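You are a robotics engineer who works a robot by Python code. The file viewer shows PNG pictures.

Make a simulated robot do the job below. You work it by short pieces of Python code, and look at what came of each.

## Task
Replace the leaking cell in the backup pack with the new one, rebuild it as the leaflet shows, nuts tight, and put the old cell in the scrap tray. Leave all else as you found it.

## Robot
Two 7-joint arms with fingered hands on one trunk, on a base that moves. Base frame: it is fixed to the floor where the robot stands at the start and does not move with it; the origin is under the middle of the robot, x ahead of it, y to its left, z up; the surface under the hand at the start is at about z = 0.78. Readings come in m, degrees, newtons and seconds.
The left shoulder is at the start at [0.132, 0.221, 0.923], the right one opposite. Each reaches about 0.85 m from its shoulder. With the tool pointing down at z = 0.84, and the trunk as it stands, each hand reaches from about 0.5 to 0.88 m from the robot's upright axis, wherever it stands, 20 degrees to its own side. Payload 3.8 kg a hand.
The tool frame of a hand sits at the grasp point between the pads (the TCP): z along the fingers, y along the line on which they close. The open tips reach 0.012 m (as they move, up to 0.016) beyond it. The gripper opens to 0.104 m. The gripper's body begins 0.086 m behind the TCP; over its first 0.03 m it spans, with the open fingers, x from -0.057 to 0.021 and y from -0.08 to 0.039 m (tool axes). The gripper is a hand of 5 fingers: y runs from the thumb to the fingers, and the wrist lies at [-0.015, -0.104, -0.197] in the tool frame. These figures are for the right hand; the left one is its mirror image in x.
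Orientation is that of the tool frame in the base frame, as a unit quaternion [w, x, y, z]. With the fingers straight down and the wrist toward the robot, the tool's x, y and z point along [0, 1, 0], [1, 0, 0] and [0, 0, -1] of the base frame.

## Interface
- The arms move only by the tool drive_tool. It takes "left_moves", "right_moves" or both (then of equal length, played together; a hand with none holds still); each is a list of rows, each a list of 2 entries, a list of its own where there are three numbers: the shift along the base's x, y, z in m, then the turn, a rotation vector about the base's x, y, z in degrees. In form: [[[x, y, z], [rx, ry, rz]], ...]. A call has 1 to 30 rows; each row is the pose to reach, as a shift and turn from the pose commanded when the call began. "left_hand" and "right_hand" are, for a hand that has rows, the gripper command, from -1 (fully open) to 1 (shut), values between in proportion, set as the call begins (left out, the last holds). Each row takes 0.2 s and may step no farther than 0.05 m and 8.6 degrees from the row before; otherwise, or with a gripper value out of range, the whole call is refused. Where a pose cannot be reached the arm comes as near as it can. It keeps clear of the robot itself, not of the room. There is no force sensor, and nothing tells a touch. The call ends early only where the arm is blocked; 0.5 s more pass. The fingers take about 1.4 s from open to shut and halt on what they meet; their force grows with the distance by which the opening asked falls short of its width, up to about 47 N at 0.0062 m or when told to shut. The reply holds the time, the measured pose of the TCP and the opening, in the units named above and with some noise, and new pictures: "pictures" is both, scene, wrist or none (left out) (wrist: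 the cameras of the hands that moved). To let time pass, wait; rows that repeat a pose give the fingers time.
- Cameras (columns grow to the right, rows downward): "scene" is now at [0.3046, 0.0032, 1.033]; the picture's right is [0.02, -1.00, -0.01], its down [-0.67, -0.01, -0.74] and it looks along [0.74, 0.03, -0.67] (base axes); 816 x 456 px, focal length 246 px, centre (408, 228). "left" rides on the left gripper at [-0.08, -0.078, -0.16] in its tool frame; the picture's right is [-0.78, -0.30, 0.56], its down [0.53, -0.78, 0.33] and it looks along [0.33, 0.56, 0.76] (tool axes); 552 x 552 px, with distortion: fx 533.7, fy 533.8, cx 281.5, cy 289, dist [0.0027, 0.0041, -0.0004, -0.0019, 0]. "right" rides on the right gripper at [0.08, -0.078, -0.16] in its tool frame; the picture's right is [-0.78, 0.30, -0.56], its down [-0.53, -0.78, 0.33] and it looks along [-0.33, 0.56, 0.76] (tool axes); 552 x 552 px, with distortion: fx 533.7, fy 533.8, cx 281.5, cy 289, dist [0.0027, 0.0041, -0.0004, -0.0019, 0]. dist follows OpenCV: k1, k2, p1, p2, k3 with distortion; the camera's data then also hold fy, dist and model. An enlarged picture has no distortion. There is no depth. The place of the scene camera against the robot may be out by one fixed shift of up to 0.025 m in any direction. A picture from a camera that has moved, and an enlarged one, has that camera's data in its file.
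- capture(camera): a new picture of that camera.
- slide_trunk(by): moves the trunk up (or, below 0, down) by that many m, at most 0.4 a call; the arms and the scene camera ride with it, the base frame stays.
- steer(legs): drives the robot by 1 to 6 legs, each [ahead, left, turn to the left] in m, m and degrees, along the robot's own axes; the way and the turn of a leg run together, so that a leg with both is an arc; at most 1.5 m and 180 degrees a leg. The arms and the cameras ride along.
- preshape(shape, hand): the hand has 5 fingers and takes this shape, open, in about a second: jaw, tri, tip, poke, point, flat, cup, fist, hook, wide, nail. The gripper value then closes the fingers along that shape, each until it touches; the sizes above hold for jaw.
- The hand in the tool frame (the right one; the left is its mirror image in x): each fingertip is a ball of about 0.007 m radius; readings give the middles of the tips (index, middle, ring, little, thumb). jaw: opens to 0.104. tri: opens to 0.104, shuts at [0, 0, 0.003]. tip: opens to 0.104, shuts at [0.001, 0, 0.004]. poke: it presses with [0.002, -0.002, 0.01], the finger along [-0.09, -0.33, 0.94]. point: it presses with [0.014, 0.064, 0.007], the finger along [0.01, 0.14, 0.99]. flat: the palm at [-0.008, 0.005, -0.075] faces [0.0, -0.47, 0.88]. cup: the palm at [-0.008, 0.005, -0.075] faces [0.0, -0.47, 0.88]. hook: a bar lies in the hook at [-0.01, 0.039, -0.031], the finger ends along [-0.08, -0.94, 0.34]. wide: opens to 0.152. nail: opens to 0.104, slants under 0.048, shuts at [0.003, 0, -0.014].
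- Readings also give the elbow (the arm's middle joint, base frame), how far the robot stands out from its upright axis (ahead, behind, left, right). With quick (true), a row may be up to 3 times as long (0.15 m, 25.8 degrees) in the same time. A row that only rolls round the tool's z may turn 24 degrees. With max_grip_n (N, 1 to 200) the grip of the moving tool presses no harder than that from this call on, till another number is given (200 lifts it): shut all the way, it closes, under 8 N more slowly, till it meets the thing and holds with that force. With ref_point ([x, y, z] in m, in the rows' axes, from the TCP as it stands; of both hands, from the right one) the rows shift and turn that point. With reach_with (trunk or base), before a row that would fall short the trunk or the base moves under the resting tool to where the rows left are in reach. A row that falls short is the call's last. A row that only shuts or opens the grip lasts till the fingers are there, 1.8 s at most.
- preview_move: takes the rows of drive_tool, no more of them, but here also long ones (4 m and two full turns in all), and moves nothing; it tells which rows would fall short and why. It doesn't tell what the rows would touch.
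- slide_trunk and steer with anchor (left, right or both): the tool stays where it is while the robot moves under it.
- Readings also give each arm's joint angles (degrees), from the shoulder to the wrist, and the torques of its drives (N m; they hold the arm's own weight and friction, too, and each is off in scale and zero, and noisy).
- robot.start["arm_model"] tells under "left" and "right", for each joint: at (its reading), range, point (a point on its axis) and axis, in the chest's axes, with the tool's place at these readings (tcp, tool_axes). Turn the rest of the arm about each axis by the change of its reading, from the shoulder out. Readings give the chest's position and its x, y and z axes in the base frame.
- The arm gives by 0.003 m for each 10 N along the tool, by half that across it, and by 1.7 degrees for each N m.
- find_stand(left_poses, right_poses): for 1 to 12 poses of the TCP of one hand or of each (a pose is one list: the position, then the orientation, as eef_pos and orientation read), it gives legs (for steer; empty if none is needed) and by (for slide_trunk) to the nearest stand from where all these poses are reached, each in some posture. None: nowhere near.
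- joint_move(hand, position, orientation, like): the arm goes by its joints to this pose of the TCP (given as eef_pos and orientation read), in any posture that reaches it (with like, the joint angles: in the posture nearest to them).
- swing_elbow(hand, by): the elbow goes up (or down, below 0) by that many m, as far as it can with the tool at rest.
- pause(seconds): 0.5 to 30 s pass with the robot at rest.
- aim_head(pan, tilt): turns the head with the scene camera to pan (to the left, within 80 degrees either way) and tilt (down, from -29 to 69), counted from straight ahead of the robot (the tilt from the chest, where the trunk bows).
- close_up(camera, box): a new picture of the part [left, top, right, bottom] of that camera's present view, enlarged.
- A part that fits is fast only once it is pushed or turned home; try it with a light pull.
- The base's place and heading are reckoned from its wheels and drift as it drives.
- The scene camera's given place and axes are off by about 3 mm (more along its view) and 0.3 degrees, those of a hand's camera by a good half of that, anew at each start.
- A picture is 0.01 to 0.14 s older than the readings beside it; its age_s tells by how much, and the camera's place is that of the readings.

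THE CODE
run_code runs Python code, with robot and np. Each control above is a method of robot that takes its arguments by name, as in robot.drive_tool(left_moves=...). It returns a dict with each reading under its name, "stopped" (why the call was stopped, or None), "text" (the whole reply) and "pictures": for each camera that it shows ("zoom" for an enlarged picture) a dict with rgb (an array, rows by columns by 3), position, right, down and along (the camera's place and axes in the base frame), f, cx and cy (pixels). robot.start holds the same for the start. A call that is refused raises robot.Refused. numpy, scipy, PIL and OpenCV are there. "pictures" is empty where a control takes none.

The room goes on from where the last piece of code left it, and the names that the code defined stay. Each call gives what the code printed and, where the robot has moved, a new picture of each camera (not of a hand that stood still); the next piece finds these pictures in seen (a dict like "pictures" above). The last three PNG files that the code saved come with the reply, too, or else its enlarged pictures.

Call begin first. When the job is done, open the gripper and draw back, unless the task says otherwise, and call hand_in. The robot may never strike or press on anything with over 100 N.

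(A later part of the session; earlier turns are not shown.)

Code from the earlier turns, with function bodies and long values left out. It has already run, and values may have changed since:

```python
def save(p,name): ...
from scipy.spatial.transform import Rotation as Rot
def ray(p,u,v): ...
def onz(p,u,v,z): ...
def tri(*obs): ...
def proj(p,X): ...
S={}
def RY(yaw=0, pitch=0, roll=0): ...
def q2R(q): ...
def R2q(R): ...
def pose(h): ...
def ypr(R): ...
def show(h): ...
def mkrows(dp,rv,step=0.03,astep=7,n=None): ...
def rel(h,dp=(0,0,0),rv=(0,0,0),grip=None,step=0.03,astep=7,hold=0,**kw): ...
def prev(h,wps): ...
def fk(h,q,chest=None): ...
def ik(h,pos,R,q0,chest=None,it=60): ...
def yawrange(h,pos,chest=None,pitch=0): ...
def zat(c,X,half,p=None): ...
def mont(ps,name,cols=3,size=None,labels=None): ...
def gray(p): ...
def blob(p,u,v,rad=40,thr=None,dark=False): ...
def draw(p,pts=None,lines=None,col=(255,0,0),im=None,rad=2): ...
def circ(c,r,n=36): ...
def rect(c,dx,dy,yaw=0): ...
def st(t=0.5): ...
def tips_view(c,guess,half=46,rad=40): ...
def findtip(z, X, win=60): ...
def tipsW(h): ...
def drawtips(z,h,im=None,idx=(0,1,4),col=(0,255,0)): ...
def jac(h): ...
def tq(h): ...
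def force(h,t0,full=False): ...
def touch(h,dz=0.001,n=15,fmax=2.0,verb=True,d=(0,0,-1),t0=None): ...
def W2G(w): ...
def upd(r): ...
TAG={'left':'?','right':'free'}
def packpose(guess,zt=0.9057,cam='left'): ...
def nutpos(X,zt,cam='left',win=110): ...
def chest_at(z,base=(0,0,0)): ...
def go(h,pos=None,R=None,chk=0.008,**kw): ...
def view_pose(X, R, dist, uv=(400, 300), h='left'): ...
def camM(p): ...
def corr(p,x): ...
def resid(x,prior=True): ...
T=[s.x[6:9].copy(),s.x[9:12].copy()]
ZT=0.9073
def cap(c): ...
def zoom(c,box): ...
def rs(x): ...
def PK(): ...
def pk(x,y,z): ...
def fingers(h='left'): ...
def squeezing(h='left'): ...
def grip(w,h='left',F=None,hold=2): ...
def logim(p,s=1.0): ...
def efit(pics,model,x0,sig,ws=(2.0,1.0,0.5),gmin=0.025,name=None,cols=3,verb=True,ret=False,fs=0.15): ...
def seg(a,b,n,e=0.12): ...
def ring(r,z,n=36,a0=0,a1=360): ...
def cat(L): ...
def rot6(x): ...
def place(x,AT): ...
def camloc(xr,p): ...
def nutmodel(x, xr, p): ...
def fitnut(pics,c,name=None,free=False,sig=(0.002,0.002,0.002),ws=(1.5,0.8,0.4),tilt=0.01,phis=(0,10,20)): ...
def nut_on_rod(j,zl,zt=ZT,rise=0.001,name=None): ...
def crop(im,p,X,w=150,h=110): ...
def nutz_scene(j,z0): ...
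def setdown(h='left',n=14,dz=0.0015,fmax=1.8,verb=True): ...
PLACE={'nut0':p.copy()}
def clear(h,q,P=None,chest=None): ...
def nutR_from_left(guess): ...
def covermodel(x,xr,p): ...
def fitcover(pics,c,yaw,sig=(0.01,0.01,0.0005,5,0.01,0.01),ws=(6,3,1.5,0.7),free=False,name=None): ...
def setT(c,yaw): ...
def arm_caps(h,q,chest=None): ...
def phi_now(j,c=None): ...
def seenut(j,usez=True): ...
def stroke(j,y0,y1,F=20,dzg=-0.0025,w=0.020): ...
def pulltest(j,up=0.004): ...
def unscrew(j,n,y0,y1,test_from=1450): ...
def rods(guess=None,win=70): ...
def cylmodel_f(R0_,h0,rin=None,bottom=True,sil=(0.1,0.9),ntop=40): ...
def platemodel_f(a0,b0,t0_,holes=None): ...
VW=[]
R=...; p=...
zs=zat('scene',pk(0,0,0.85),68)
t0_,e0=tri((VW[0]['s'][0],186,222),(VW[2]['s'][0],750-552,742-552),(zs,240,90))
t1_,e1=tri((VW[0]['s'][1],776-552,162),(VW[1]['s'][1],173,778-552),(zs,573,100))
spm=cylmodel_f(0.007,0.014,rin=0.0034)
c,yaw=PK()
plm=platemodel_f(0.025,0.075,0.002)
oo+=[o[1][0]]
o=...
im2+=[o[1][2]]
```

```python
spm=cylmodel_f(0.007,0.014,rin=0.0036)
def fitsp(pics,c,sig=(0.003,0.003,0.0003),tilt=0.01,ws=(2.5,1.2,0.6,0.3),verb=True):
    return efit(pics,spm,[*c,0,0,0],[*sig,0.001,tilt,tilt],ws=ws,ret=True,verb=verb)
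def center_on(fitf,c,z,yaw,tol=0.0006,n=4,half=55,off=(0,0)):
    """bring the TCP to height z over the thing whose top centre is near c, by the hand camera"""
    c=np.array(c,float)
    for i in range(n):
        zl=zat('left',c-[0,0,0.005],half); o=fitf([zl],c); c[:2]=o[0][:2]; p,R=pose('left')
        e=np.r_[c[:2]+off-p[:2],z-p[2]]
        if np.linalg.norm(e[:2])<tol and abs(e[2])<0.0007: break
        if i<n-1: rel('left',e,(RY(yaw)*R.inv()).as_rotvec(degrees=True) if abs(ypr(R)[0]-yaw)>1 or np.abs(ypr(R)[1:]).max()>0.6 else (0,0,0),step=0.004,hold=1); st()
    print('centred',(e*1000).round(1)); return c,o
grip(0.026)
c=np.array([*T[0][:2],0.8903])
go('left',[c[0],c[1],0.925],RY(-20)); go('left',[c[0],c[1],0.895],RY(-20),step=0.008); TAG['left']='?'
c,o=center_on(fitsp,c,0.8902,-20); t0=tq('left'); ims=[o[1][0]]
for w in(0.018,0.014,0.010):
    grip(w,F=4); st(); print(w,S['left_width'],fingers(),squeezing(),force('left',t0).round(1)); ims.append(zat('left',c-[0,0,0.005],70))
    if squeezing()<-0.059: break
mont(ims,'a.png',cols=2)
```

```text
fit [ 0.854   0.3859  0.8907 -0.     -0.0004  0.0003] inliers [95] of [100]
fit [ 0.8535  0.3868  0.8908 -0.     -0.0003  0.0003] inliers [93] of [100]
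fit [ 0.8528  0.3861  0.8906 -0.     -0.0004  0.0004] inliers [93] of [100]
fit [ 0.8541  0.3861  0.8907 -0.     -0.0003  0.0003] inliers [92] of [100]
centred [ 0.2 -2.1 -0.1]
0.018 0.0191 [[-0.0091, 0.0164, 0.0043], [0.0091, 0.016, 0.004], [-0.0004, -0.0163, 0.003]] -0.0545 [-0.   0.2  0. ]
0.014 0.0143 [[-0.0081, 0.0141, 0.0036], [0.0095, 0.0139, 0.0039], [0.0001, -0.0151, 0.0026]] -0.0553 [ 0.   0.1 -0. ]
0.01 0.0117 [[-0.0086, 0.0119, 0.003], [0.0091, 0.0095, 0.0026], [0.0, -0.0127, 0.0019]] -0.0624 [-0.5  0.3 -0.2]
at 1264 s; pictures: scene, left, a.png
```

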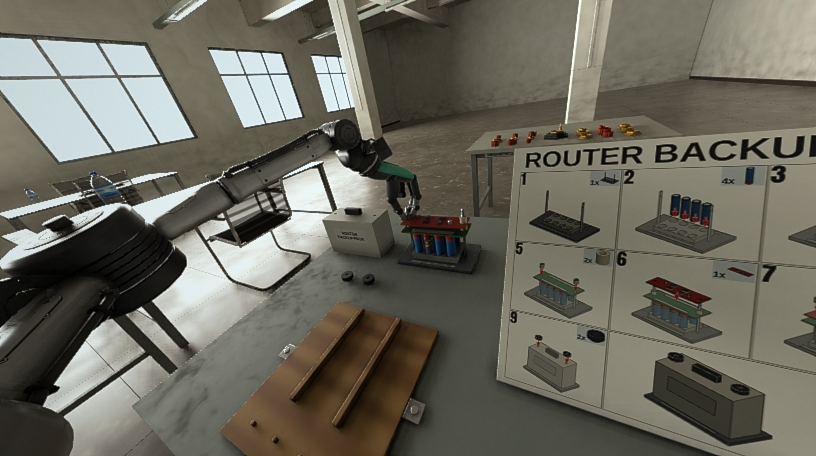

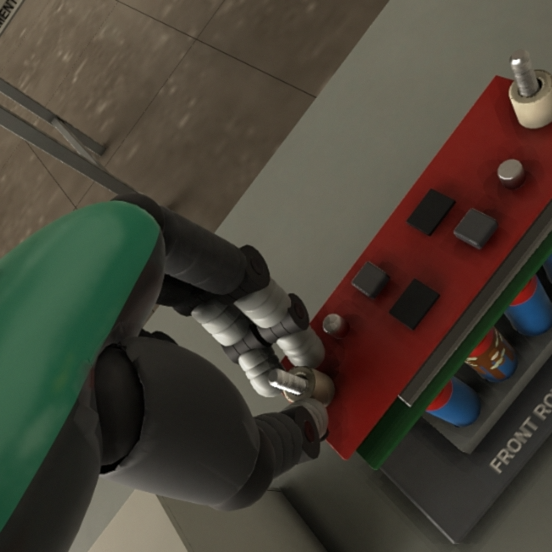

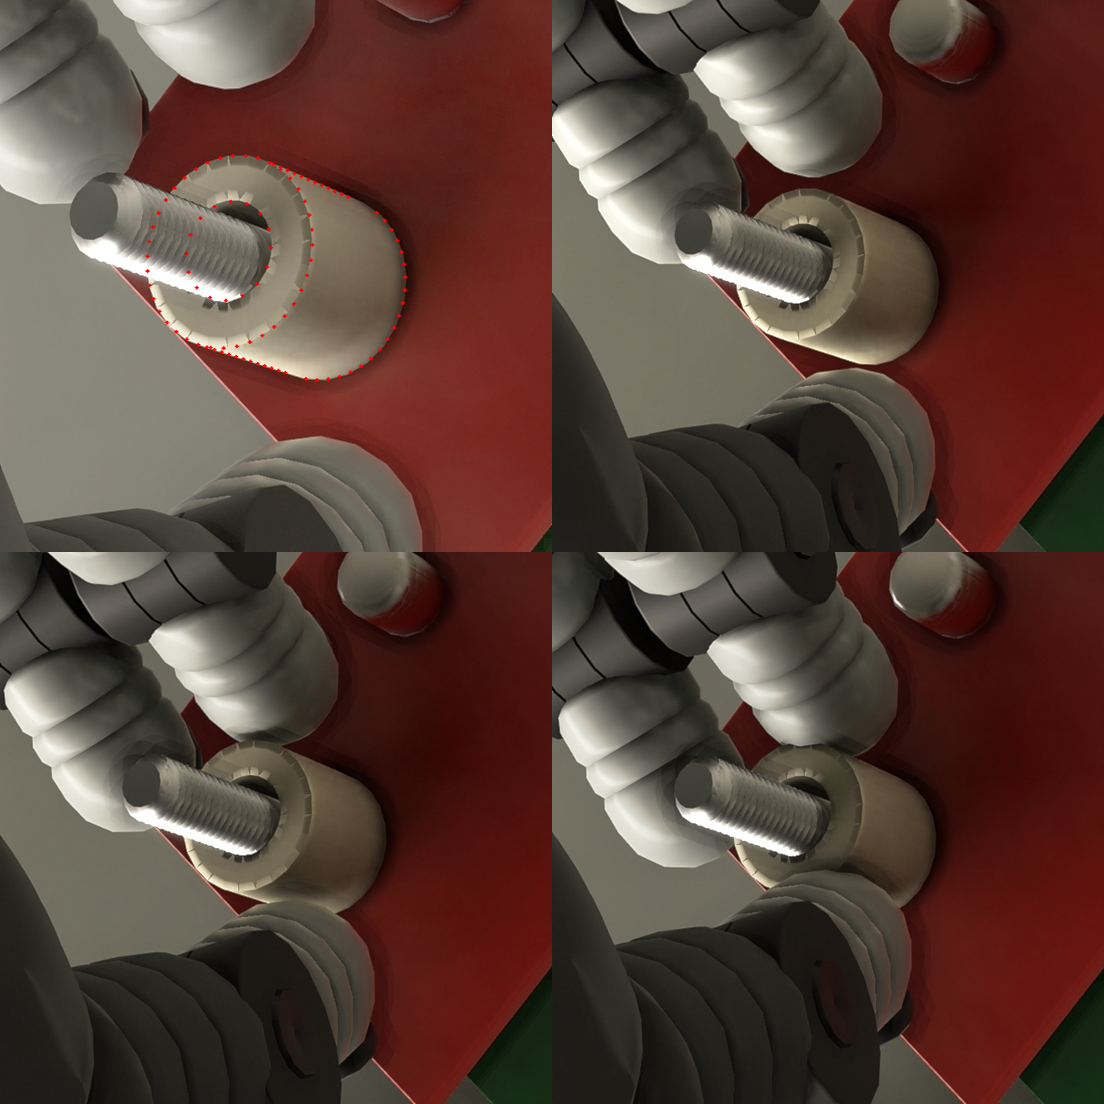

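```python
def liftoff(n,dz=0.004,fmax=2.5,xy=None):
    t0=tq('left')
    for i in range(n):
        p,_=pose('left'); e=np.zeros(2) if xy is None else np.clip((np.array(xy)-p[:2])*0.5,-0.001,0.001)
        rel('left',[e[0],e[1],dz],step=0.001); F=force('left',t0); print('   ',S['left_eef_pos'],S['left_width'],F.round(1))
        if np.linalg.norm(F)>fmax: return False
    return True
ok=liftoff(2,xy=c[:2]); st(); p,_=pose('left'); ims=[zat('left',p-[0,0,0.005],70)]; im2=[zat('scene',p-[0,0,0.005],68)]
mont(ims+im2,'a.png')
```

```text
[0.8524, 0.3857, 0.8932] 0.0103 [-0.1  0.2 -0.1]
    [0.8533, 0.3855, 0.8966] 0.0104 [ 0.1 -0.  -1.4]
at 1268 s; pictures: scene, left, a.png
```

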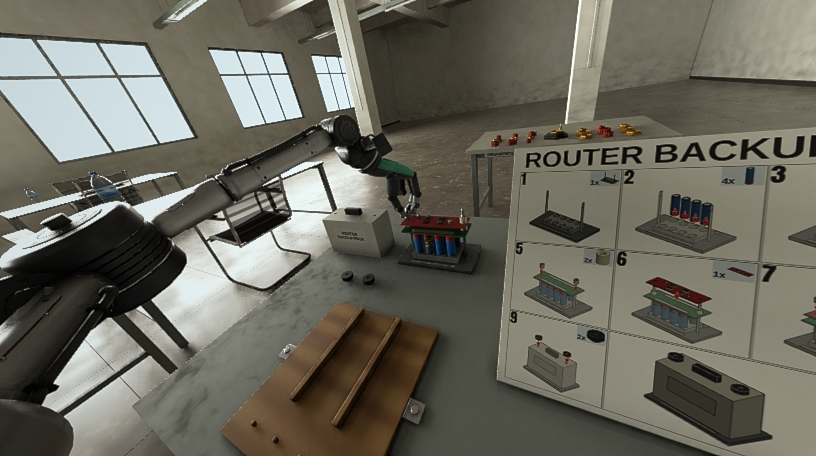

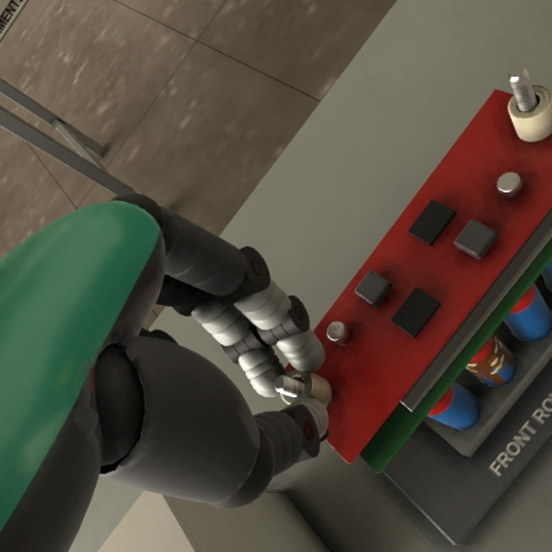

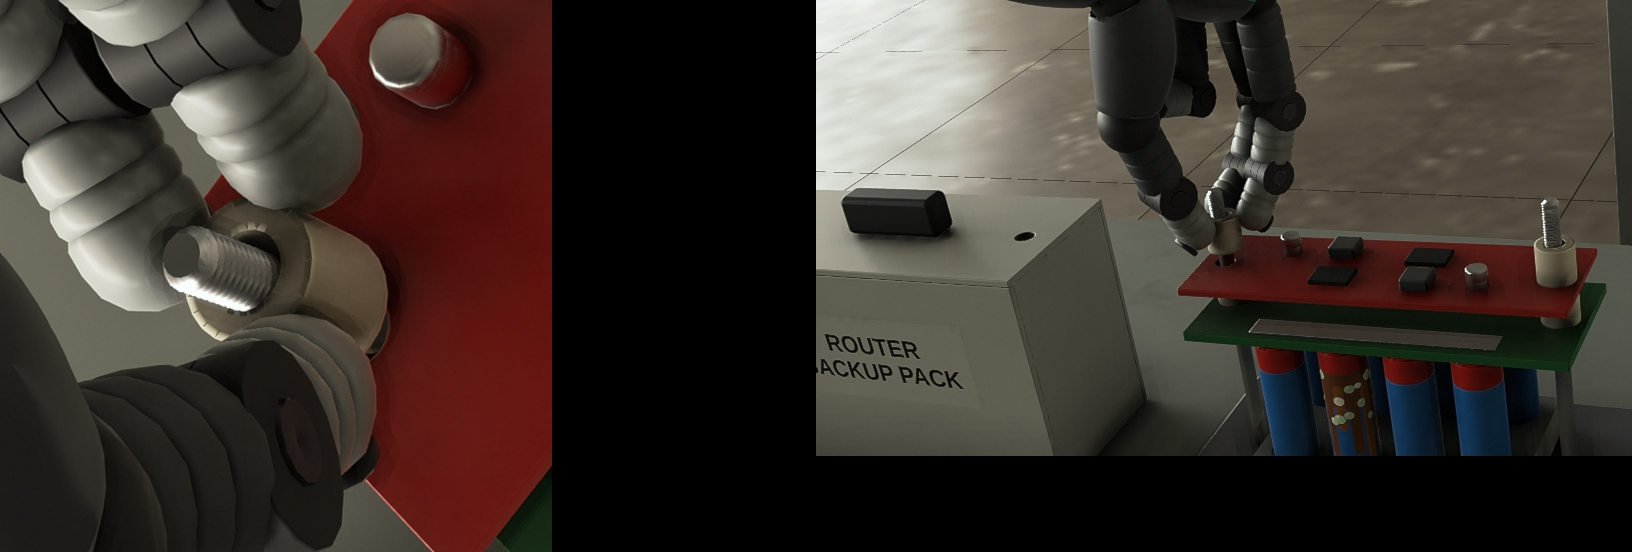

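```python
ok=liftoff(8,xy=c[:2]); st(); p,R=pose('left')
zl=zat('left',p-[0,0,0.008],70); zs=zat('scene',p-[0,0,0.005],68)
o=fitsp([zl],p,sig=(0.002,0.002,0.002),tilt=6); print('in hand',R.inv().apply(o[0][:3]-p)); mont([o[1][0],zs],'a.png')
def trial(d,**kw):
    p0,_=pose('left'); c0=np.array(S['chest position']); rel('left',d,**kw); p1,_=pose('left'); st(); p2,_=pose('left')
    print('cmd',np.array(d)*1000,'got',((p1-p0)*1000).round(1),'settled',((p2-p0)*1000).round(1),'chest',((np.array(S['chest position'])-c0)*1000).round(1))
rel('left',[0,0,0.006]); st()
for d in([0,0,0],[0,0,0],[0,0.001,0],[0,0.001,0],[0,-0.001,0],[0,-0.001,0],[0.001,0,0],[0.001,0,0],[-0.001,0,0],[-0.001,0,0],[0,0,-0.001],[0,0,-0.001],[0,0,-0.001]): trial(d)
```

```text
[0.853, 0.3874, 0.9015] 0.0104 [ 1.8 -0.7 -0. ]
    [0.8532, 0.386, 0.9076] 0.0108 [-0.7 -0.5  0.5]
    [0.8536, 0.3856, 0.9098] 0.0083 [ 0.4 -0.3  0.4]
    [0.8543, 0.3863, 0.9127] 0.0091 [ 1.  -0.8 -0.5]
    [0.8547, 0.3863, 0.9185] 0.0091 [ 1.1 -0.3  0.8]
    [0.8563, 0.3862, 0.9217] 0.0097 [ 2.  -0.6  0.1]
    [0.8543, 0.3851, 0.9255] 0.0102 [ 1.3 -0.4  0.9]
    [0.8522, 0.3874, 0.9297] 0.0102 [ 1.7 -0.3  0.5]
fit [ 0.854   0.3864  0.9276 -0.      1.8026 -6.9895] inliers [27] of [100]
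in hand [-0.0002  0.002   0.0022]
cmd [0 0 0] got [ 0.2  0.1 -0.1] settled [ 0.3  0.  -0.4] chest [0.1 0.  0. ]
cmd [0 0 0] got [ 0.  -0.1  0. ] settled [ 0.  -0.1  0. ] chest [0. 0. 0.]
cmd [0. 1. 0.] got [0.6 1.7 0.8] settled [0.7 1.6 0.8] chest [0. 0. 0.]
cmd [0. 1. 0.] got [-1.1  1.9 -0.2] settled [-1.1  1.9 -0.4] chest [0. 0. 0.]
cmd [ 0. -1.  0.] got [ 1.5 -1.7  0. ] settled [ 1.5 -1.6  0.1] chest [0. 0. 0.]
cmd [ 0. -1.  0.] got [-0.8 -0.7  1.4] settled [ 0.2 -2.6  1. ] chest [0. 0. 0.]
cmd [1. 0. 0.] got [-0.2  0.2 -1.6] settled [ 0.2  0.3 -1.3] chest [0. 0. 0.]
cmd [1. 0. 0.] got [0.5 2.2 0.7] settled [0.5 1.9 0.6] chest [0. 0. 0.]
cmd [-1.  0.  0.] got [ 0.3 -2.   1.8] settled [ 0.3 -1.8  1.9] chest [0. 0. 0.]
cmd [-1.  0.  0.] got [-2.6  0.7 -2.8] settled [-2.6  0.8 -2.8] chest [0. 0. 0.]
cmd [ 0.  0. -1.] got [ 0.7 -0.4  2.1] settled [ 0.6 -0.4  1.8] chest [0. 0. 0.]
cmd [ 0.  0. -1.] got [ 0.2 -0.5 -2.1] settled [ 0.1 -0.4 -2.3] chest [0. 0. 0.]
cmd [ 0.  0. -1.] got [ 0.9  1.3 -2.3] settled [ 1.   1.1 -2.3] chest [0. 0. 0.]
at 1293 s; pictures: scene, left, a.png
```

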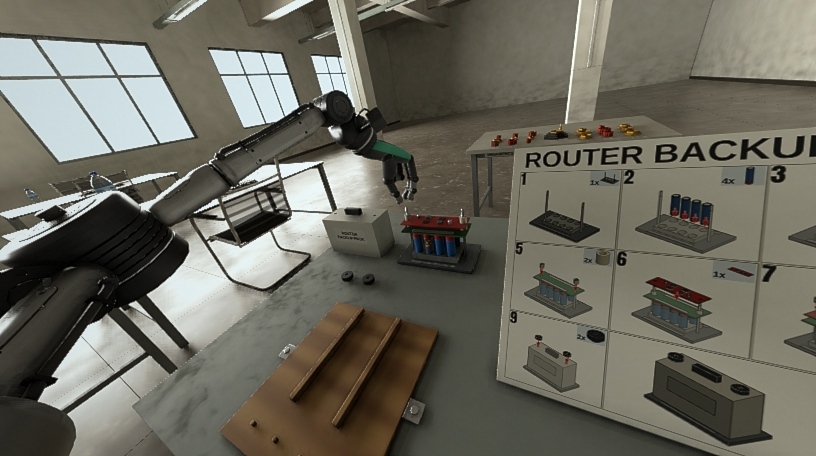

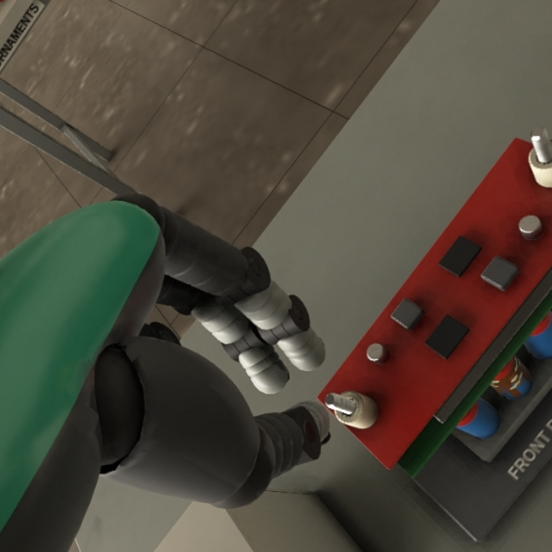

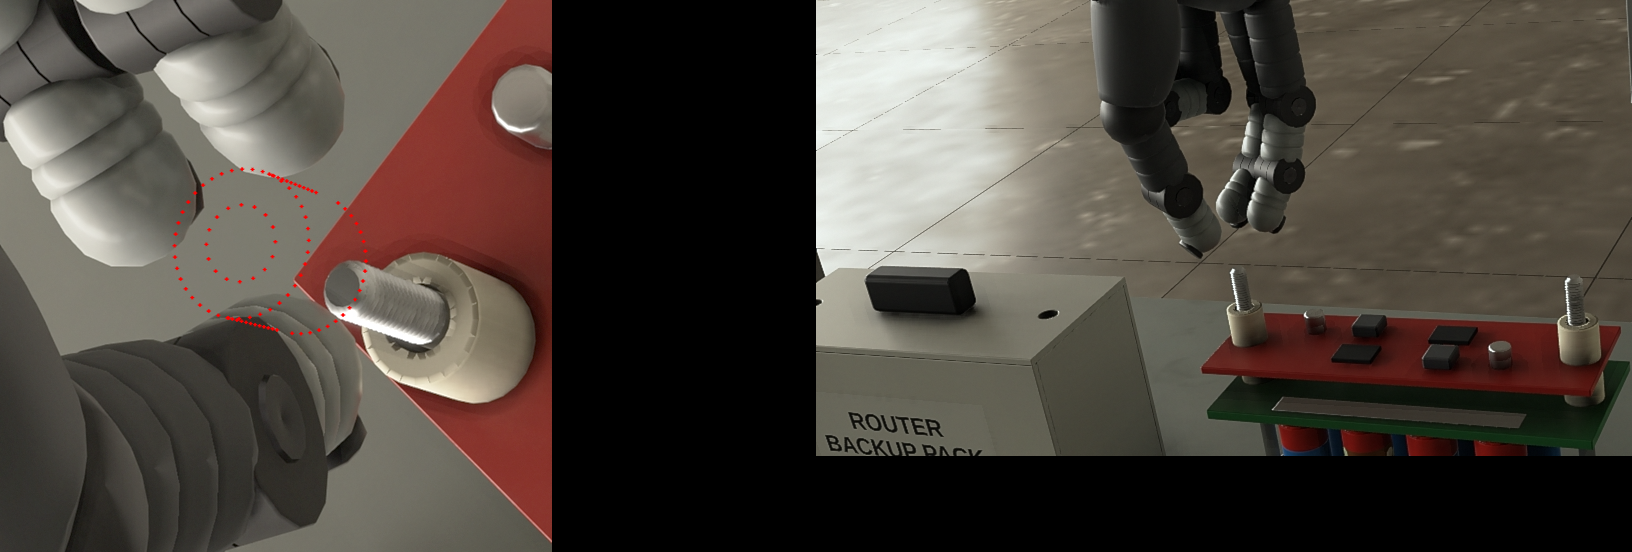

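```python
grip(0.03); TAG['left']='free'
SP=np.array([0.8538,0.386,0.8905])
def truth():
    # offset of the true hand from its reading, seen across the view (2 numbers), from the spacer on the rod
    zl=zat('left',SP-[0,0,0.005],46); o=fitsp([zl],SP,sig=(0.003,0.003,0.00005),verb=False); return SP[:2]-o[0][:2]
def trial(d,rv=(0,0,0),**kw):
    global CMD
    CMD=CMD+np.array(d); rel('left',d,rv,**kw); st(); p,R=pose('left'); tr=truth()
    print('cmd',np.array(d)*1000,'read-cmd',((p-CMD)*1000).round(1),'true-read',(tr*1000).round(1),'true-cmd',((p[:2]+tr-CMD[:2])*1000).round(1),S['left_joint angles'],S['chest position'])
CMD=pose('left')[0]
for d in([0,0,0],[0,0.001,0],[0,-0.001,0],[0,0.001,0],[0,-0.001,0],[0,0.001,0],[0,-0.001,0]): trial(d)
print('tiny')
for i in range(8): trial([0,0.0002,0])
print('slow')
for d in([0,0.004,0],[0,-0.004,0],[0,0.004,0],[0,-0.004,0]): trial(d,step=0.0004)
```

```text
cmd [0 0 0] read-cmd [0. 0. 0.] true-read [ 1.8 -0.5] true-cmd [ 1.8 -0.5] [127.0, 55.4, -90.8, 70.2, 97.9, -68.6, -4.6] [0.2263, 0.0511, 1.0002]
cmd [0. 1. 0.] read-cmd [0.2 0.2 1. ] true-read [ 1.8 -0.9] true-cmd [ 2.  -0.7] [127.0, 55.3, -90.7, 69.7, 98.0, -68.7, -4.9] [0.2263, 0.0511, 1.0002]
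cmd [ 0. -1.  0.] read-cmd [ 0.3  1.  -0.2] true-read [2.2 0.3] true-cmd [2.5 1.3] [126.9, 55.2, -90.7, 69.8, 97.9, -68.5, -4.8] [0.2263, 0.0511, 1.0002]
cmd [0. 1. 0.] read-cmd [ 0.3 -0.1 -0.2] true-read [2.2 0.3] true-cmd [2.5 0.2] [126.9, 55.2, -90.7, 69.8, 97.9, -68.5, -4.8] [0.2263, 0.0511, 1.0002]
cmd [ 0. -1.  0.] read-cmd [ 0.3  1.  -0.2] true-read [2.1 0.3] true-cmd [2.4 1.3] [126.9, 55.2, -90.7, 69.8, 97.9, -68.6, -4.8] [0.2263, 0.0511, 1.0002]
cmd [0. 1. 0.] read-cmd [-0.4  0.7  1.2] true-read [ 2.  -0.3] true-cmd [1.6 0.4] [128.9, 55.3, -93.7, 69.8, 99.5, -67.6, -5.0] [0.228, 0.0506, 0.9987]
cmd [ 0. -1.  0.] read-cmd [ 0.9 -0.3  0.3] true-read [1.1 0.3] true-cmd [2. 0.] [128.9, 55.1, -93.7, 69.6, 99.5, -67.7, -5.0] [0.228, 0.0506, 0.9987]
tiny
cmd [0.  0.2 0. ] read-cmd [0.8 0.  0.4] true-read [ 1.2 -0. ] true-cmd [ 2. -0.] [128.9, 55.2, -93.6, 69.7, 99.5, -67.6, -5.0] [0.228, 0.0506, 0.9987]
cmd [0.  0.2 0. ] read-cmd [ 0.8 -0.3  0.4] true-read [ 1.3 -0.1] true-cmd [ 2.1 -0.4] [128.9, 55.2, -93.6, 69.7, 99.5, -67.6, -5.0] [0.228, 0.0506, 0.9987]
cmd [0.  0.2 0. ] read-cmd [ 0.1 -0.6 -0.9] true-read [ 2.2 -1.6] true-cmd [ 2.3 -2.2] [128.9, 55.3, -93.7, 70.0, 99.4, -67.6, -4.8] [0.228, 0.0506, 0.9987]
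cmd [0.  0.2 0. ] read-cmd [-1.1 -1.   0. ] true-read [2.8 0. ] true-cmd [ 1.7 -1. ] [128.9, 55.4, -93.6, 70.2, 99.4, -67.7, -4.7] [0.228, 0.0506, 0.9987]
cmd [0.  0.2 0. ] read-cmd [-1.1 -1.3 -0.1] true-read [2.8 0.1] true-cmd [ 1.7 -1.2] [128.9, 55.4, -93.6, 70.2, 99.4, -67.7, -4.7] [0.228, 0.0506, 0.9987]
cmd [0.  0.2 0. ] read-cmd [-1.1 -1.5 -0.1] true-read [2.8 0.1] true-cmd [ 1.7 -1.4] [128.9, 55.4, -93.6, 70.2, 99.4, -67.7, -4.7] [0.228, 0.0506, 0.9987]
cmd [0.  0.2 0. ] read-cmd [0.6 0.6 0.8] true-read [-0.1 -0.7] true-cmd [ 0.5 -0.1] [128.9, 55.2, -93.6, 69.7, 99.5, -67.7, -5.0] [0.228, 0.0506, 0.9987]
cmd [0.  0.2 0. ] read-cmd [0.6 0.5 0.9] true-read [-0.2 -0.8] true-cmd [ 0.4 -0.3] [128.9, 55.2, -93.6, 69.7, 99.5, -67.7, -5.0] [0.228, 0.0506, 0.9987]
slow
cmd [0. 4. 0.] read-cmd [ 0.6 -0.6 -0.3] true-read [0.8 0.1] true-cmd [ 1.4 -0.5] [128.7, 55.4, -93.3, 69.3, 99.5, -67.8, -5.6] [0.228, 0.0506, 0.9987]
cmd [ 0. -4.  0.] read-cmd [-1.4  0.   1.1] true-read [2.5 0. ] true-cmd [1.1 0. ] [128.7, 55.4, -93.2, 69.8, 99.3, -67.9, -5.0] [0.228, 0.0506, 0.9987]
cmd [0. 4. 0.] read-cmd [0.  0.8 2.2] true-read [0.6 0.5] true-cmd [0.6 1.3] [128.6, 55.3, -93.0, 69.2, 99.4, -68.1, -5.7] [0.228, 0.0506, 0.9987]
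cmd [ 0. -4.  0.] read-cmd [0.1 0.4 0.4] true-read [ 2.7 -0.1] true-cmd [2.8 0.3] [128.5, 55.4, -92.9, 69.7, 99.2, -68.0, -5.1] [0.228, 0.0506, 0.9987]
at 1319 s; pictures: scene, left, 1812_zoom.png, 1816_zoom.png, 1820_zoom.png
```

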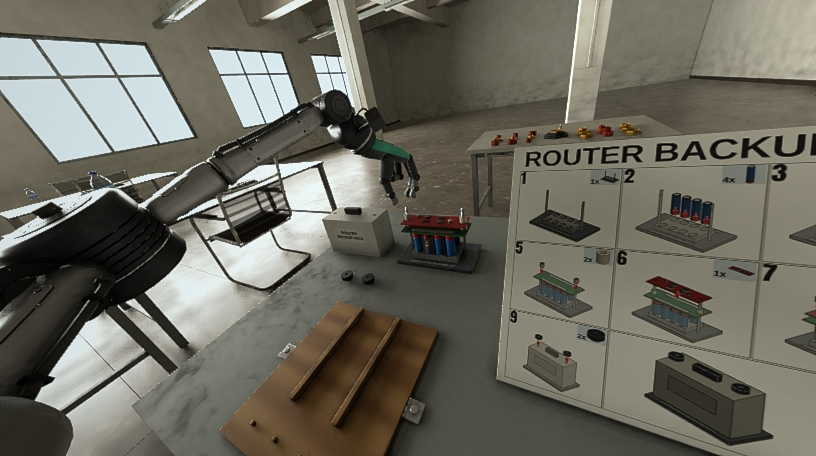

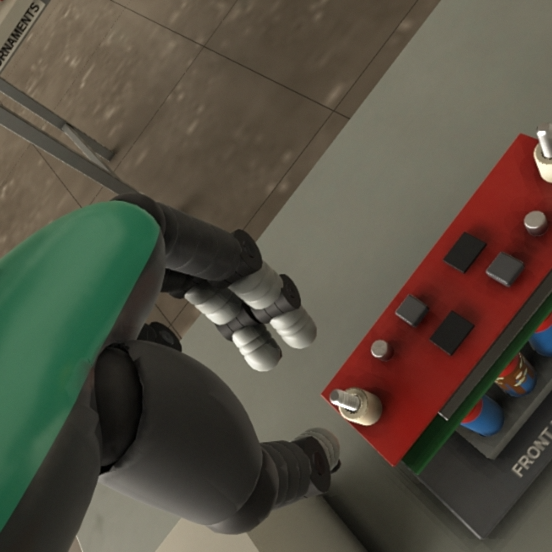

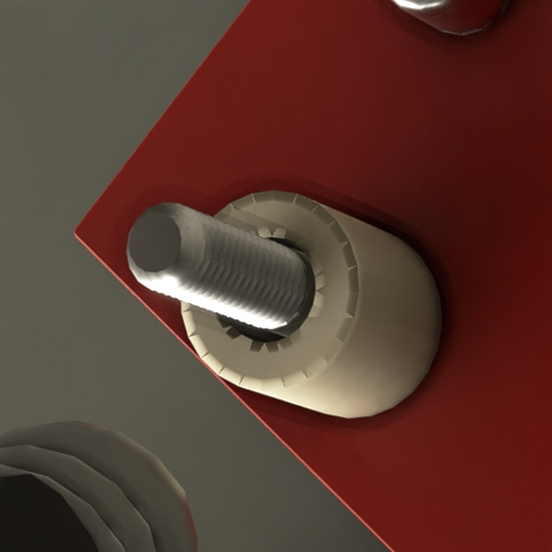

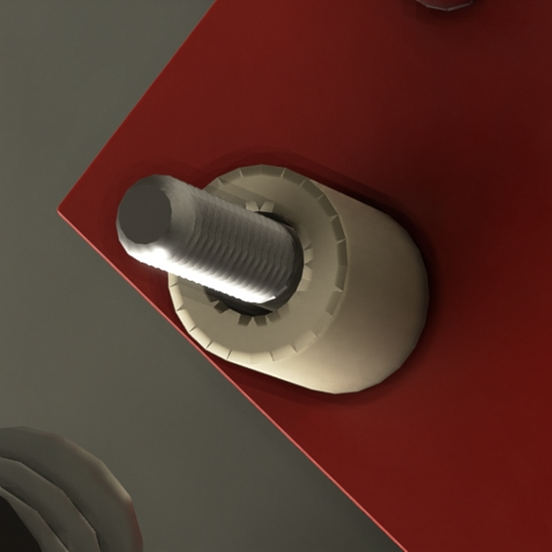

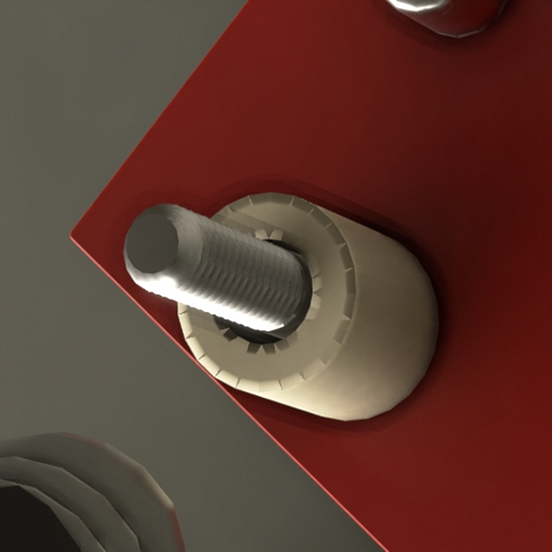

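```python
CM={h:list(pose(h)) for h in('left','right')}; CM['left'][0]=CMD+np.array([0.0001,0.0,0.0004]); CM['left'][1]=RY(-20)
if '_rel0' not in globals(): _rel0=rel
def rel(h,dp=(0,0,0),rv=(0,0,0),**kw):
    r=_rel0(h,dp,rv,**kw)
    CM[h][0]=CM[h][0]+np.array(dp,float); CM[h][1]=Rot.from_rotvec(np.array(rv,float),degrees=True)*CM[h][1]
    p,R=pose(h)
    if r.get('stopped') or np.linalg.norm(p-CM[h][0])>0.012 or (R*CM[h][1].inv()).magnitude()>0.06:
        st(); p,R=pose(h)
        if r.get('stopped') or np.linalg.norm(p-CM[h][0])>0.010 or (R*CM[h][1].inv()).magnitude()>0.05:
            print('!! off command by',(p-CM[h][0]).round(4)); CM[h]=[p,R]; raise RuntimeError('fell short or blocked')
    return r
def sync(h=None):
    for k in([h] if h else ['left','right']): CM[k]=list(pose(k))
def learn(h,k=0.15):
    p,R=pose(h); CM[h][0]=CM[h][0]+k*(p-CM[h][0]); CM[h][1]=Rot.from_rotvec(k*(R*CM[h][1].inv()).as_rotvec())*CM[h][1]
def go(h,pos=None,R=None,free=True,fix=None,tol=None,atol=None,**kw):
    p,Rc=CM[h]; pos=p if pos is None else np.array(pos,float); R=Rc if R is None else R
    r=rel(h,pos-p,(R*Rc.inv()).as_rotvec(degrees=True),**kw); st()
    if free: learn(h)
    return r
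def center_on(fitf,c,z,yaw,tol=0.0007,n=7,half=55,off=(0,0),R=None):
    c=np.array(c,float); R=R or RY(yaw); est=[]
    for i in range(n):
        zl=zat('left',c-[0,0,0.005],half); o=fitf([zl],c,verb=False); c[:2]=o[0][:2]; p,_=pose('left')
        e=np.r_[c[:2]+off-p[:2],z-p[2]]; est.append(CM['left'][0]+e); print('   e',(e*1000).round(1),o[2])
        if np.linalg.norm(e[:2])<tol and abs(e[2])<0.0012 and i>0: break
        if i<n-1: go('left',np.mean(est,0),R,free=False,step=0.004)
    return c,o
grip(0.026); c=SP.copy()
go('left',[c[0],c[1],0.905],RY(-20),step=0.008); go('left',[c[0],c[1],0.8905],RY(-20),step=0.005); TAG['left']='?'
c,o=center_on(fitsp,c,0.8895,-20); t0=tq('left')
grip(0.016,hold=1); grip(0.009,F=8); st(); print(S['left_width'],fingers(),squeezing(),force('left',t0).round(1)); ims=[zat('left',c-[0,0,0.005],70)]
rel('left',[0,0,0.04],step=0.005); st(); p,R=pose('left'); print(S['left_width'],fingers(),force('left',t0).round(1))
zl=zat('left',p-[0,0,0.008],70); zs=zat('scene',p-[0,0,0.005],68)
mont(ims+[zl,zs],'a.png',cols=2)
```

```text
e [ 1.5  1.9 -1.3] [90]
   e [-3.6 -1.7  0.6] [93]
   e [-0.9  0.6 -1. ] [94]
   e [-0.7  0.1 -0.4] [96]
   e [-0.7  0.1 -0.5] [94]
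   e [-0.7  0.1 -0.5] [93]
   e [-0.7  0.1 -0.5] [93]
0.0089 [[-0.009, 0.0121, 0.0036], [0.0085, 0.0119, 0.0036], [-0.0004, -0.0134, 0.0025]] -0.0549 [-0.3  0.  -0.2]
0.0083 [[-0.0084, 0.0115, 0.0049], [0.0085, 0.0119, 0.0036], [0.001, -0.0118, 0.0031]] [-0.2  0.1  0.3]
at 1335 s; pictures: scene, left, a.png
```

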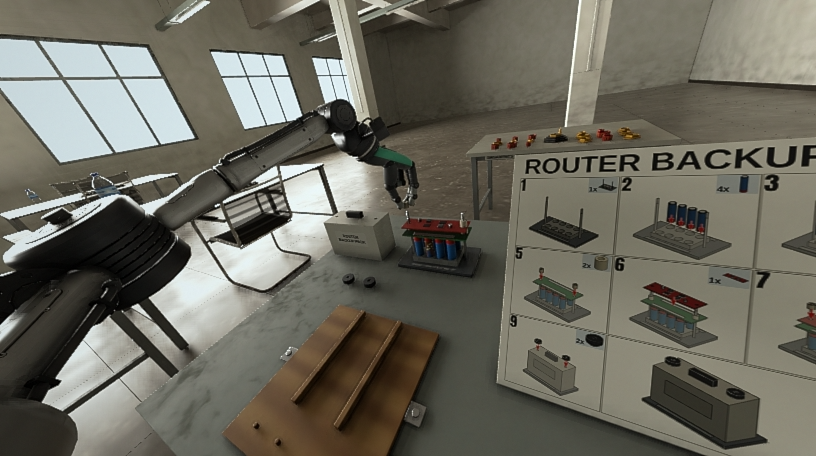

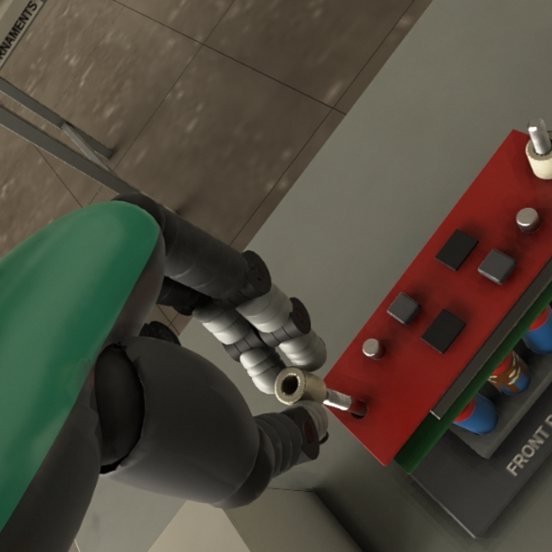

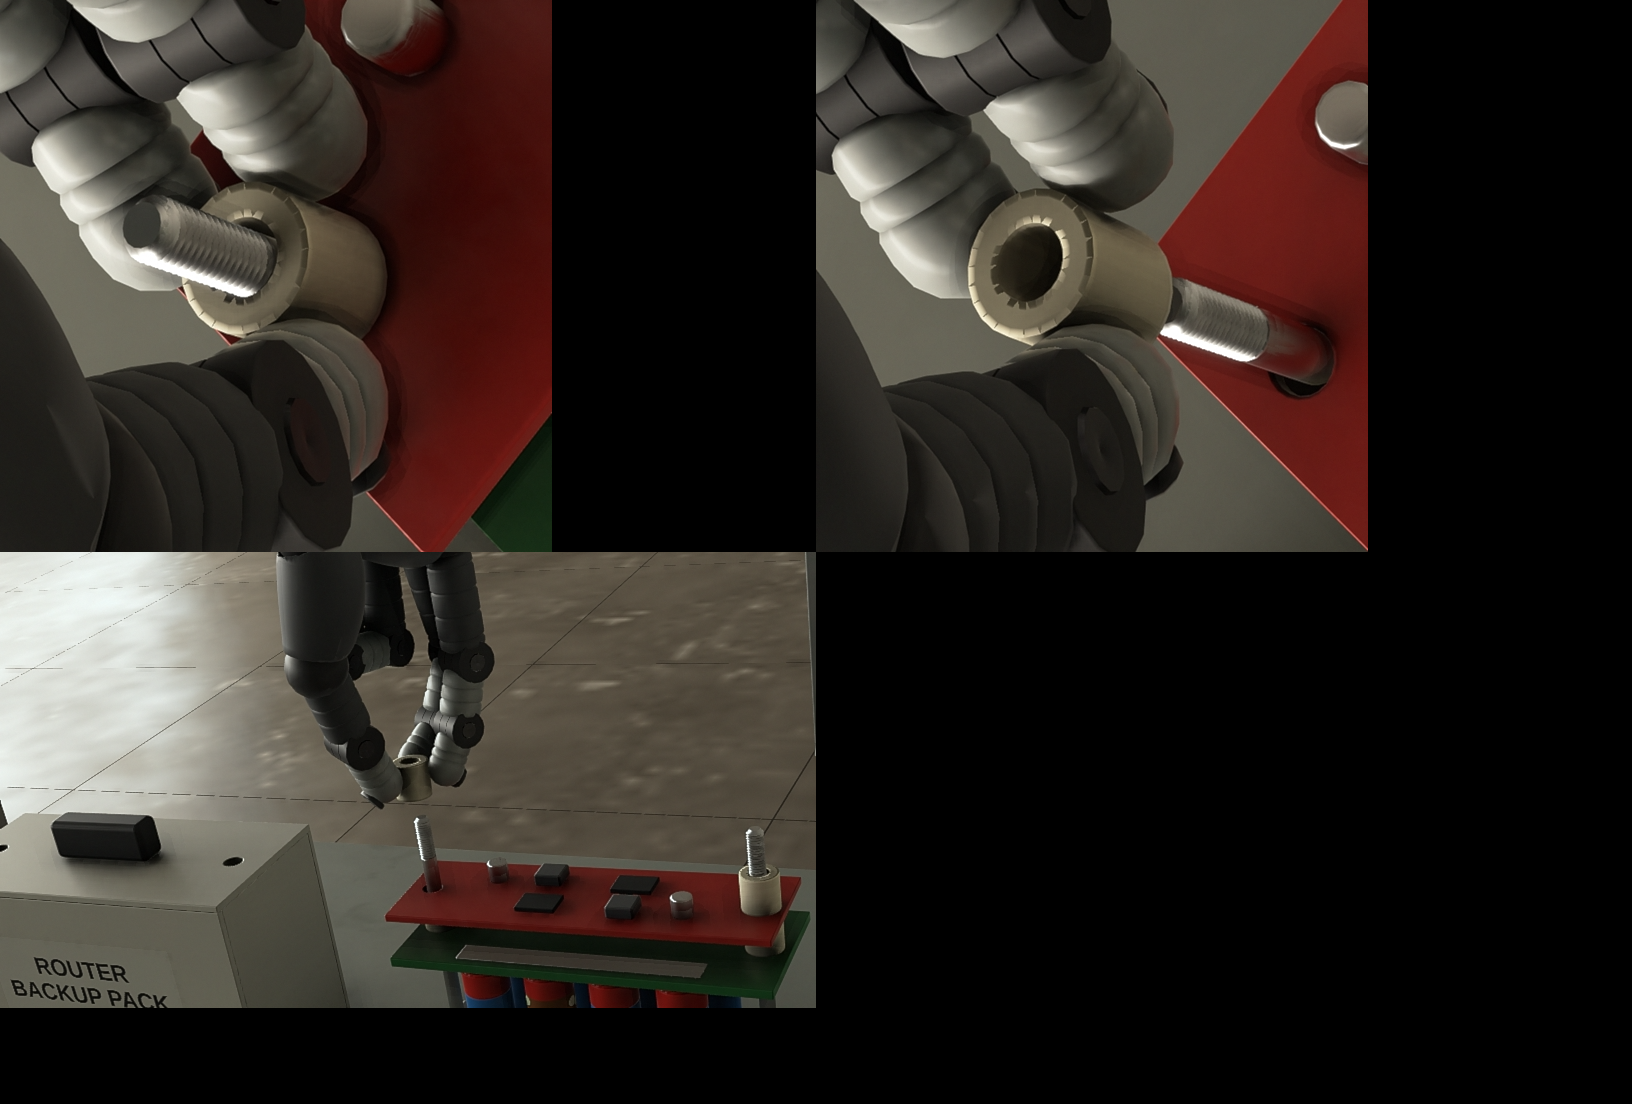

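```python
def inhand_sp():
    p,R=pose('left'); zl=zat('left',p-[0,0,0.005],60); o=fitsp([zl],p,sig=(0.002,0.002,0.002),tilt=5,verb=False)
    print('in hand',(R.inv().apply(o[0][:3]-p)*1000).round(1),'tilt',o[0][4:6].round(1),o[2]); return o
def put_spacer(name,xy,yaw=-20):
    go('left',[xy[0],xy[1],CM['left'][0][2]],RY(yaw),step=0.02)
    go('left',[xy[0],xy[1],0.800],RY(yaw),step=0.02); o=inhand_sp(); ztop=o[0][2]
    go('left',CM['left'][0]+[0,0,0.7945-ztop],None,step=0.002,free=False); print(S['left_eef_pos'])
    grip(0.026); st(); p,_=pose('left'); rel('left',[0,0,0.03],step=0.01); st(); TAG['left']='free'
    zl=zat('left',[p[0],p[1],0.789],55); o=fitsp([zl],[p[0],p[1],0.7942],tilt=0.01); PLACE[name]=o[0][:3].copy(); return o[1][0]
o=inhand_sp()
im=put_spacer('s0',(0.72,0.375)); mont([im],'a.png')
```

```text
in hand [ 1.3  0.4 -0.6] tilt [0.7 3.3] [84]
in hand [ 1.4 -0.2 -2.2] tilt [0.4 3. ] [85]
[0.7193, 0.3748, 0.7923]
fit [ 0.7221  0.3742  0.7947 -0.     -0.0005  0.0003] inliers [95] of [100]
at 1345 s; pictures: scene, left, a.png
```

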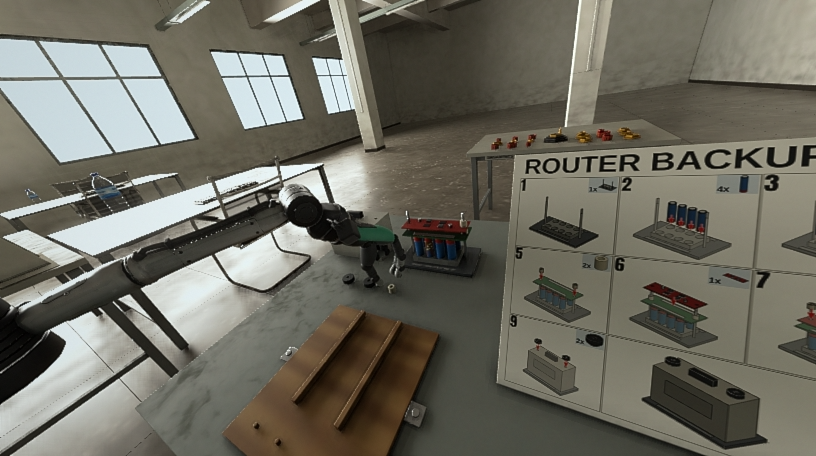

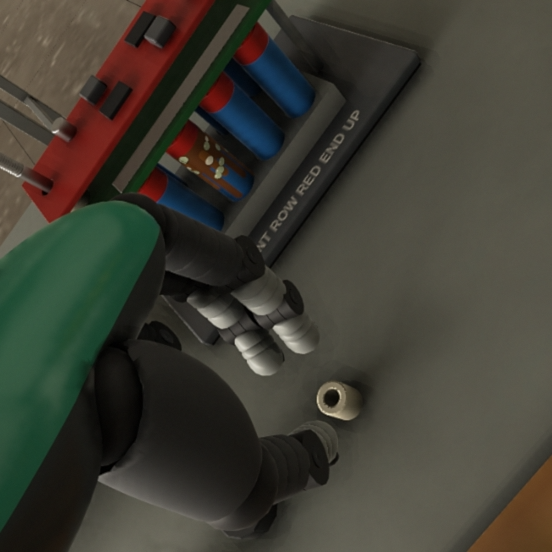

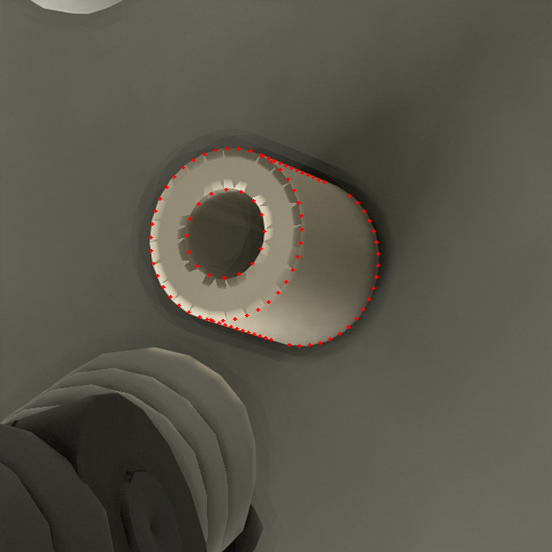

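```python
def take_spacer(j,ztop,yaw=-20):
    p=CM['left'][0]; go('left',[p[0],p[1],max(p[2],0.935)],None); grip(0.026)
    c=np.array([*T[j][:2],ztop])
    go('left',[c[0],c[1],0.935],RY(yaw)); zl=zat('left',c-[0,0,0.005],55); o=fitsp([zl],c,sig=(0.004,0.004,0.0003),ws=(4,2,1,0.4)); assert o[2][0]>60; c[:2]=o[0][:2]
    go('left',[c[0],c[1],ztop+0.001],RY(yaw),step=0.008); TAG['left']='?'
    c,o=center_on(fitsp,c,ztop-0.0008,yaw,n=6); t0=tq('left')
    grip(0.016,hold=1); grip(0.009,F=8); st(); print(S['left_width'],fingers(),squeezing(),force('left',t0).round(1),clear('left',S['left_joint angles'])); im=zat('left',c-[0,0,0.005],70)
    rel('left',[0,0,0.932-CM['left'][0][2]],step=0.005); st(); o=inhand_sp(); return im,o
im,o=take_spacer(1,0.8903); mont([im,o[1][0]],'a.png')
```

```text
fit [ 0.8587  0.2562  0.8904 -0.     -0.0004  0.0002] inliers [89] of [100]
   e [-0.6 -1.9 -1.3] [93]
   e [ 2.6  3.5 -0.2] [93]
   e [ 0.2  2.  -0.8] [94]
   e [ 1.7 -1.2 -0.3] [95]
   e [ 1.4  0.8 -0.1] [95]
   e [ 1.6  0.9 -0.2] [93]
0.0116 [[-0.0087, 0.0105, 0.0028], [0.0094, 0.01, 0.0019], [0.0006, -0.0108, 0.002]] -0.0627 [-1.   0.3  0.1] (0.041, 'cam')
in hand [ 0.3 -0.8 -1.1] tilt [-16.2   0.5] [42]
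at 1363 s; pictures: scene, left, a.png
```

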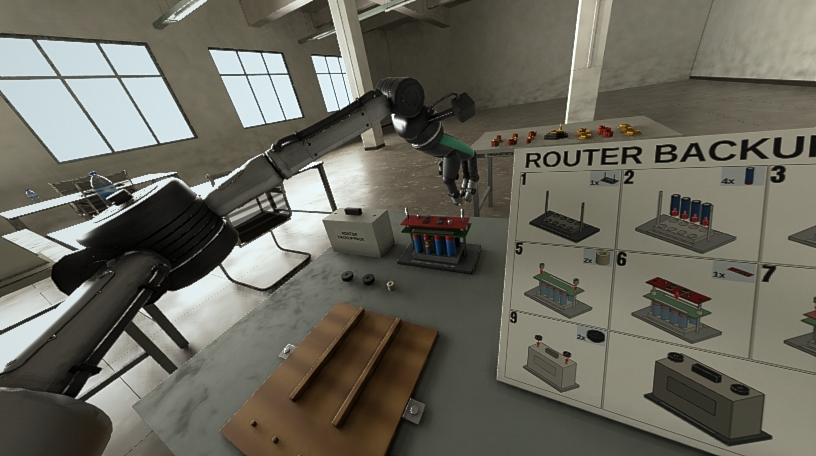

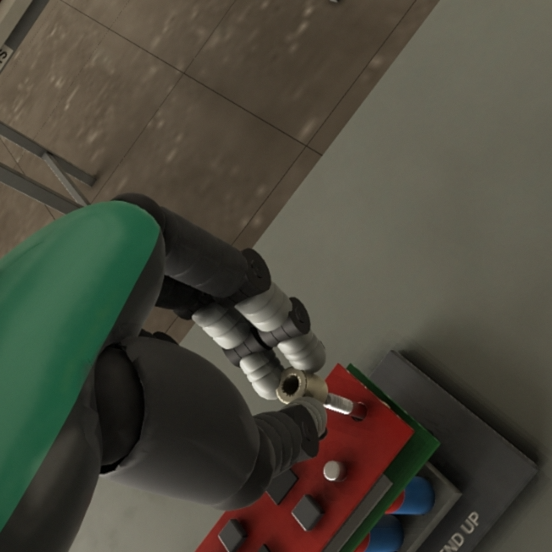

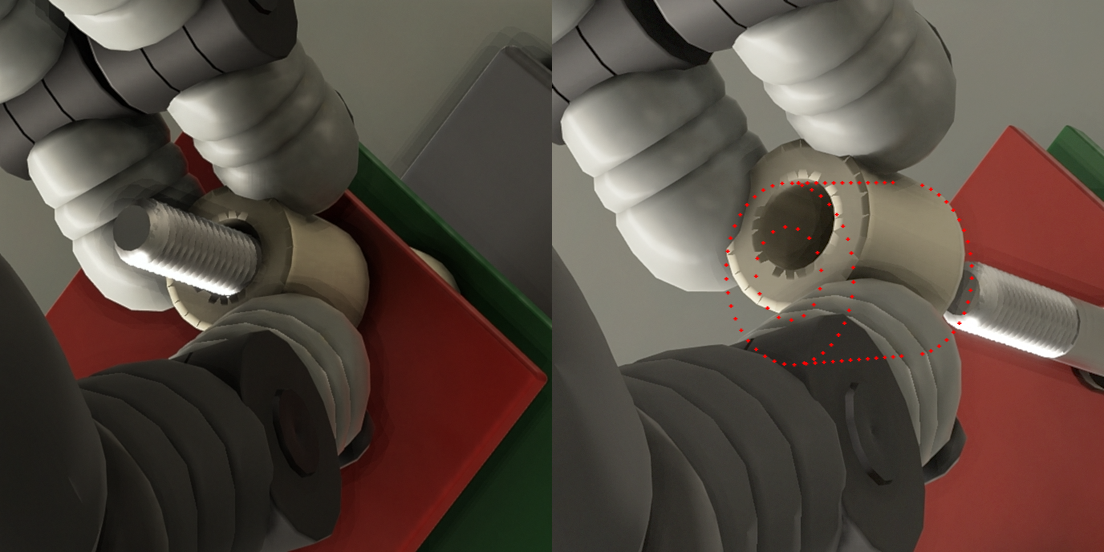

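```python
def inhand_sp(zl=None):
    p,R=pose('left'); zl=zl or zat('left',p-[0,0,0.005],60); best=None
    for d in([0,0,0],[0,0.003,0],[0.002,0.002,0],[-0.002,0.002,0],[0,-0.002,0]):
        o=fitsp([zl],p+R.apply(d),sig=(0.002,0.002,0.001),tilt=5,verb=False)
        if best is None or o[2][0]>best[2][0]: best=o
    o=best; print('in hand',(R.inv().apply(o[0][:3]-p)*1000).round(1),'tilt',o[0][4:6].round(1),o[2]); return o
o=inhand_sp()
im=put_spacer('s1',(0.72,0.33)); mont([o[1][0],im],'a.png')
```

```text
in hand [-1.1  3.1  0.4] tilt [-0.7  3.6] [75]
in hand [ 0.8 -0.1 -0.5] tilt [3.9 1. ] [75]
[0.719, 0.3291, 0.7951]
fit [ 0.7203  0.3286  0.7944 -0.     -0.0004  0.0001] inliers [95] of [100]
at 1373 s; pictures: scene, left, a.png
```

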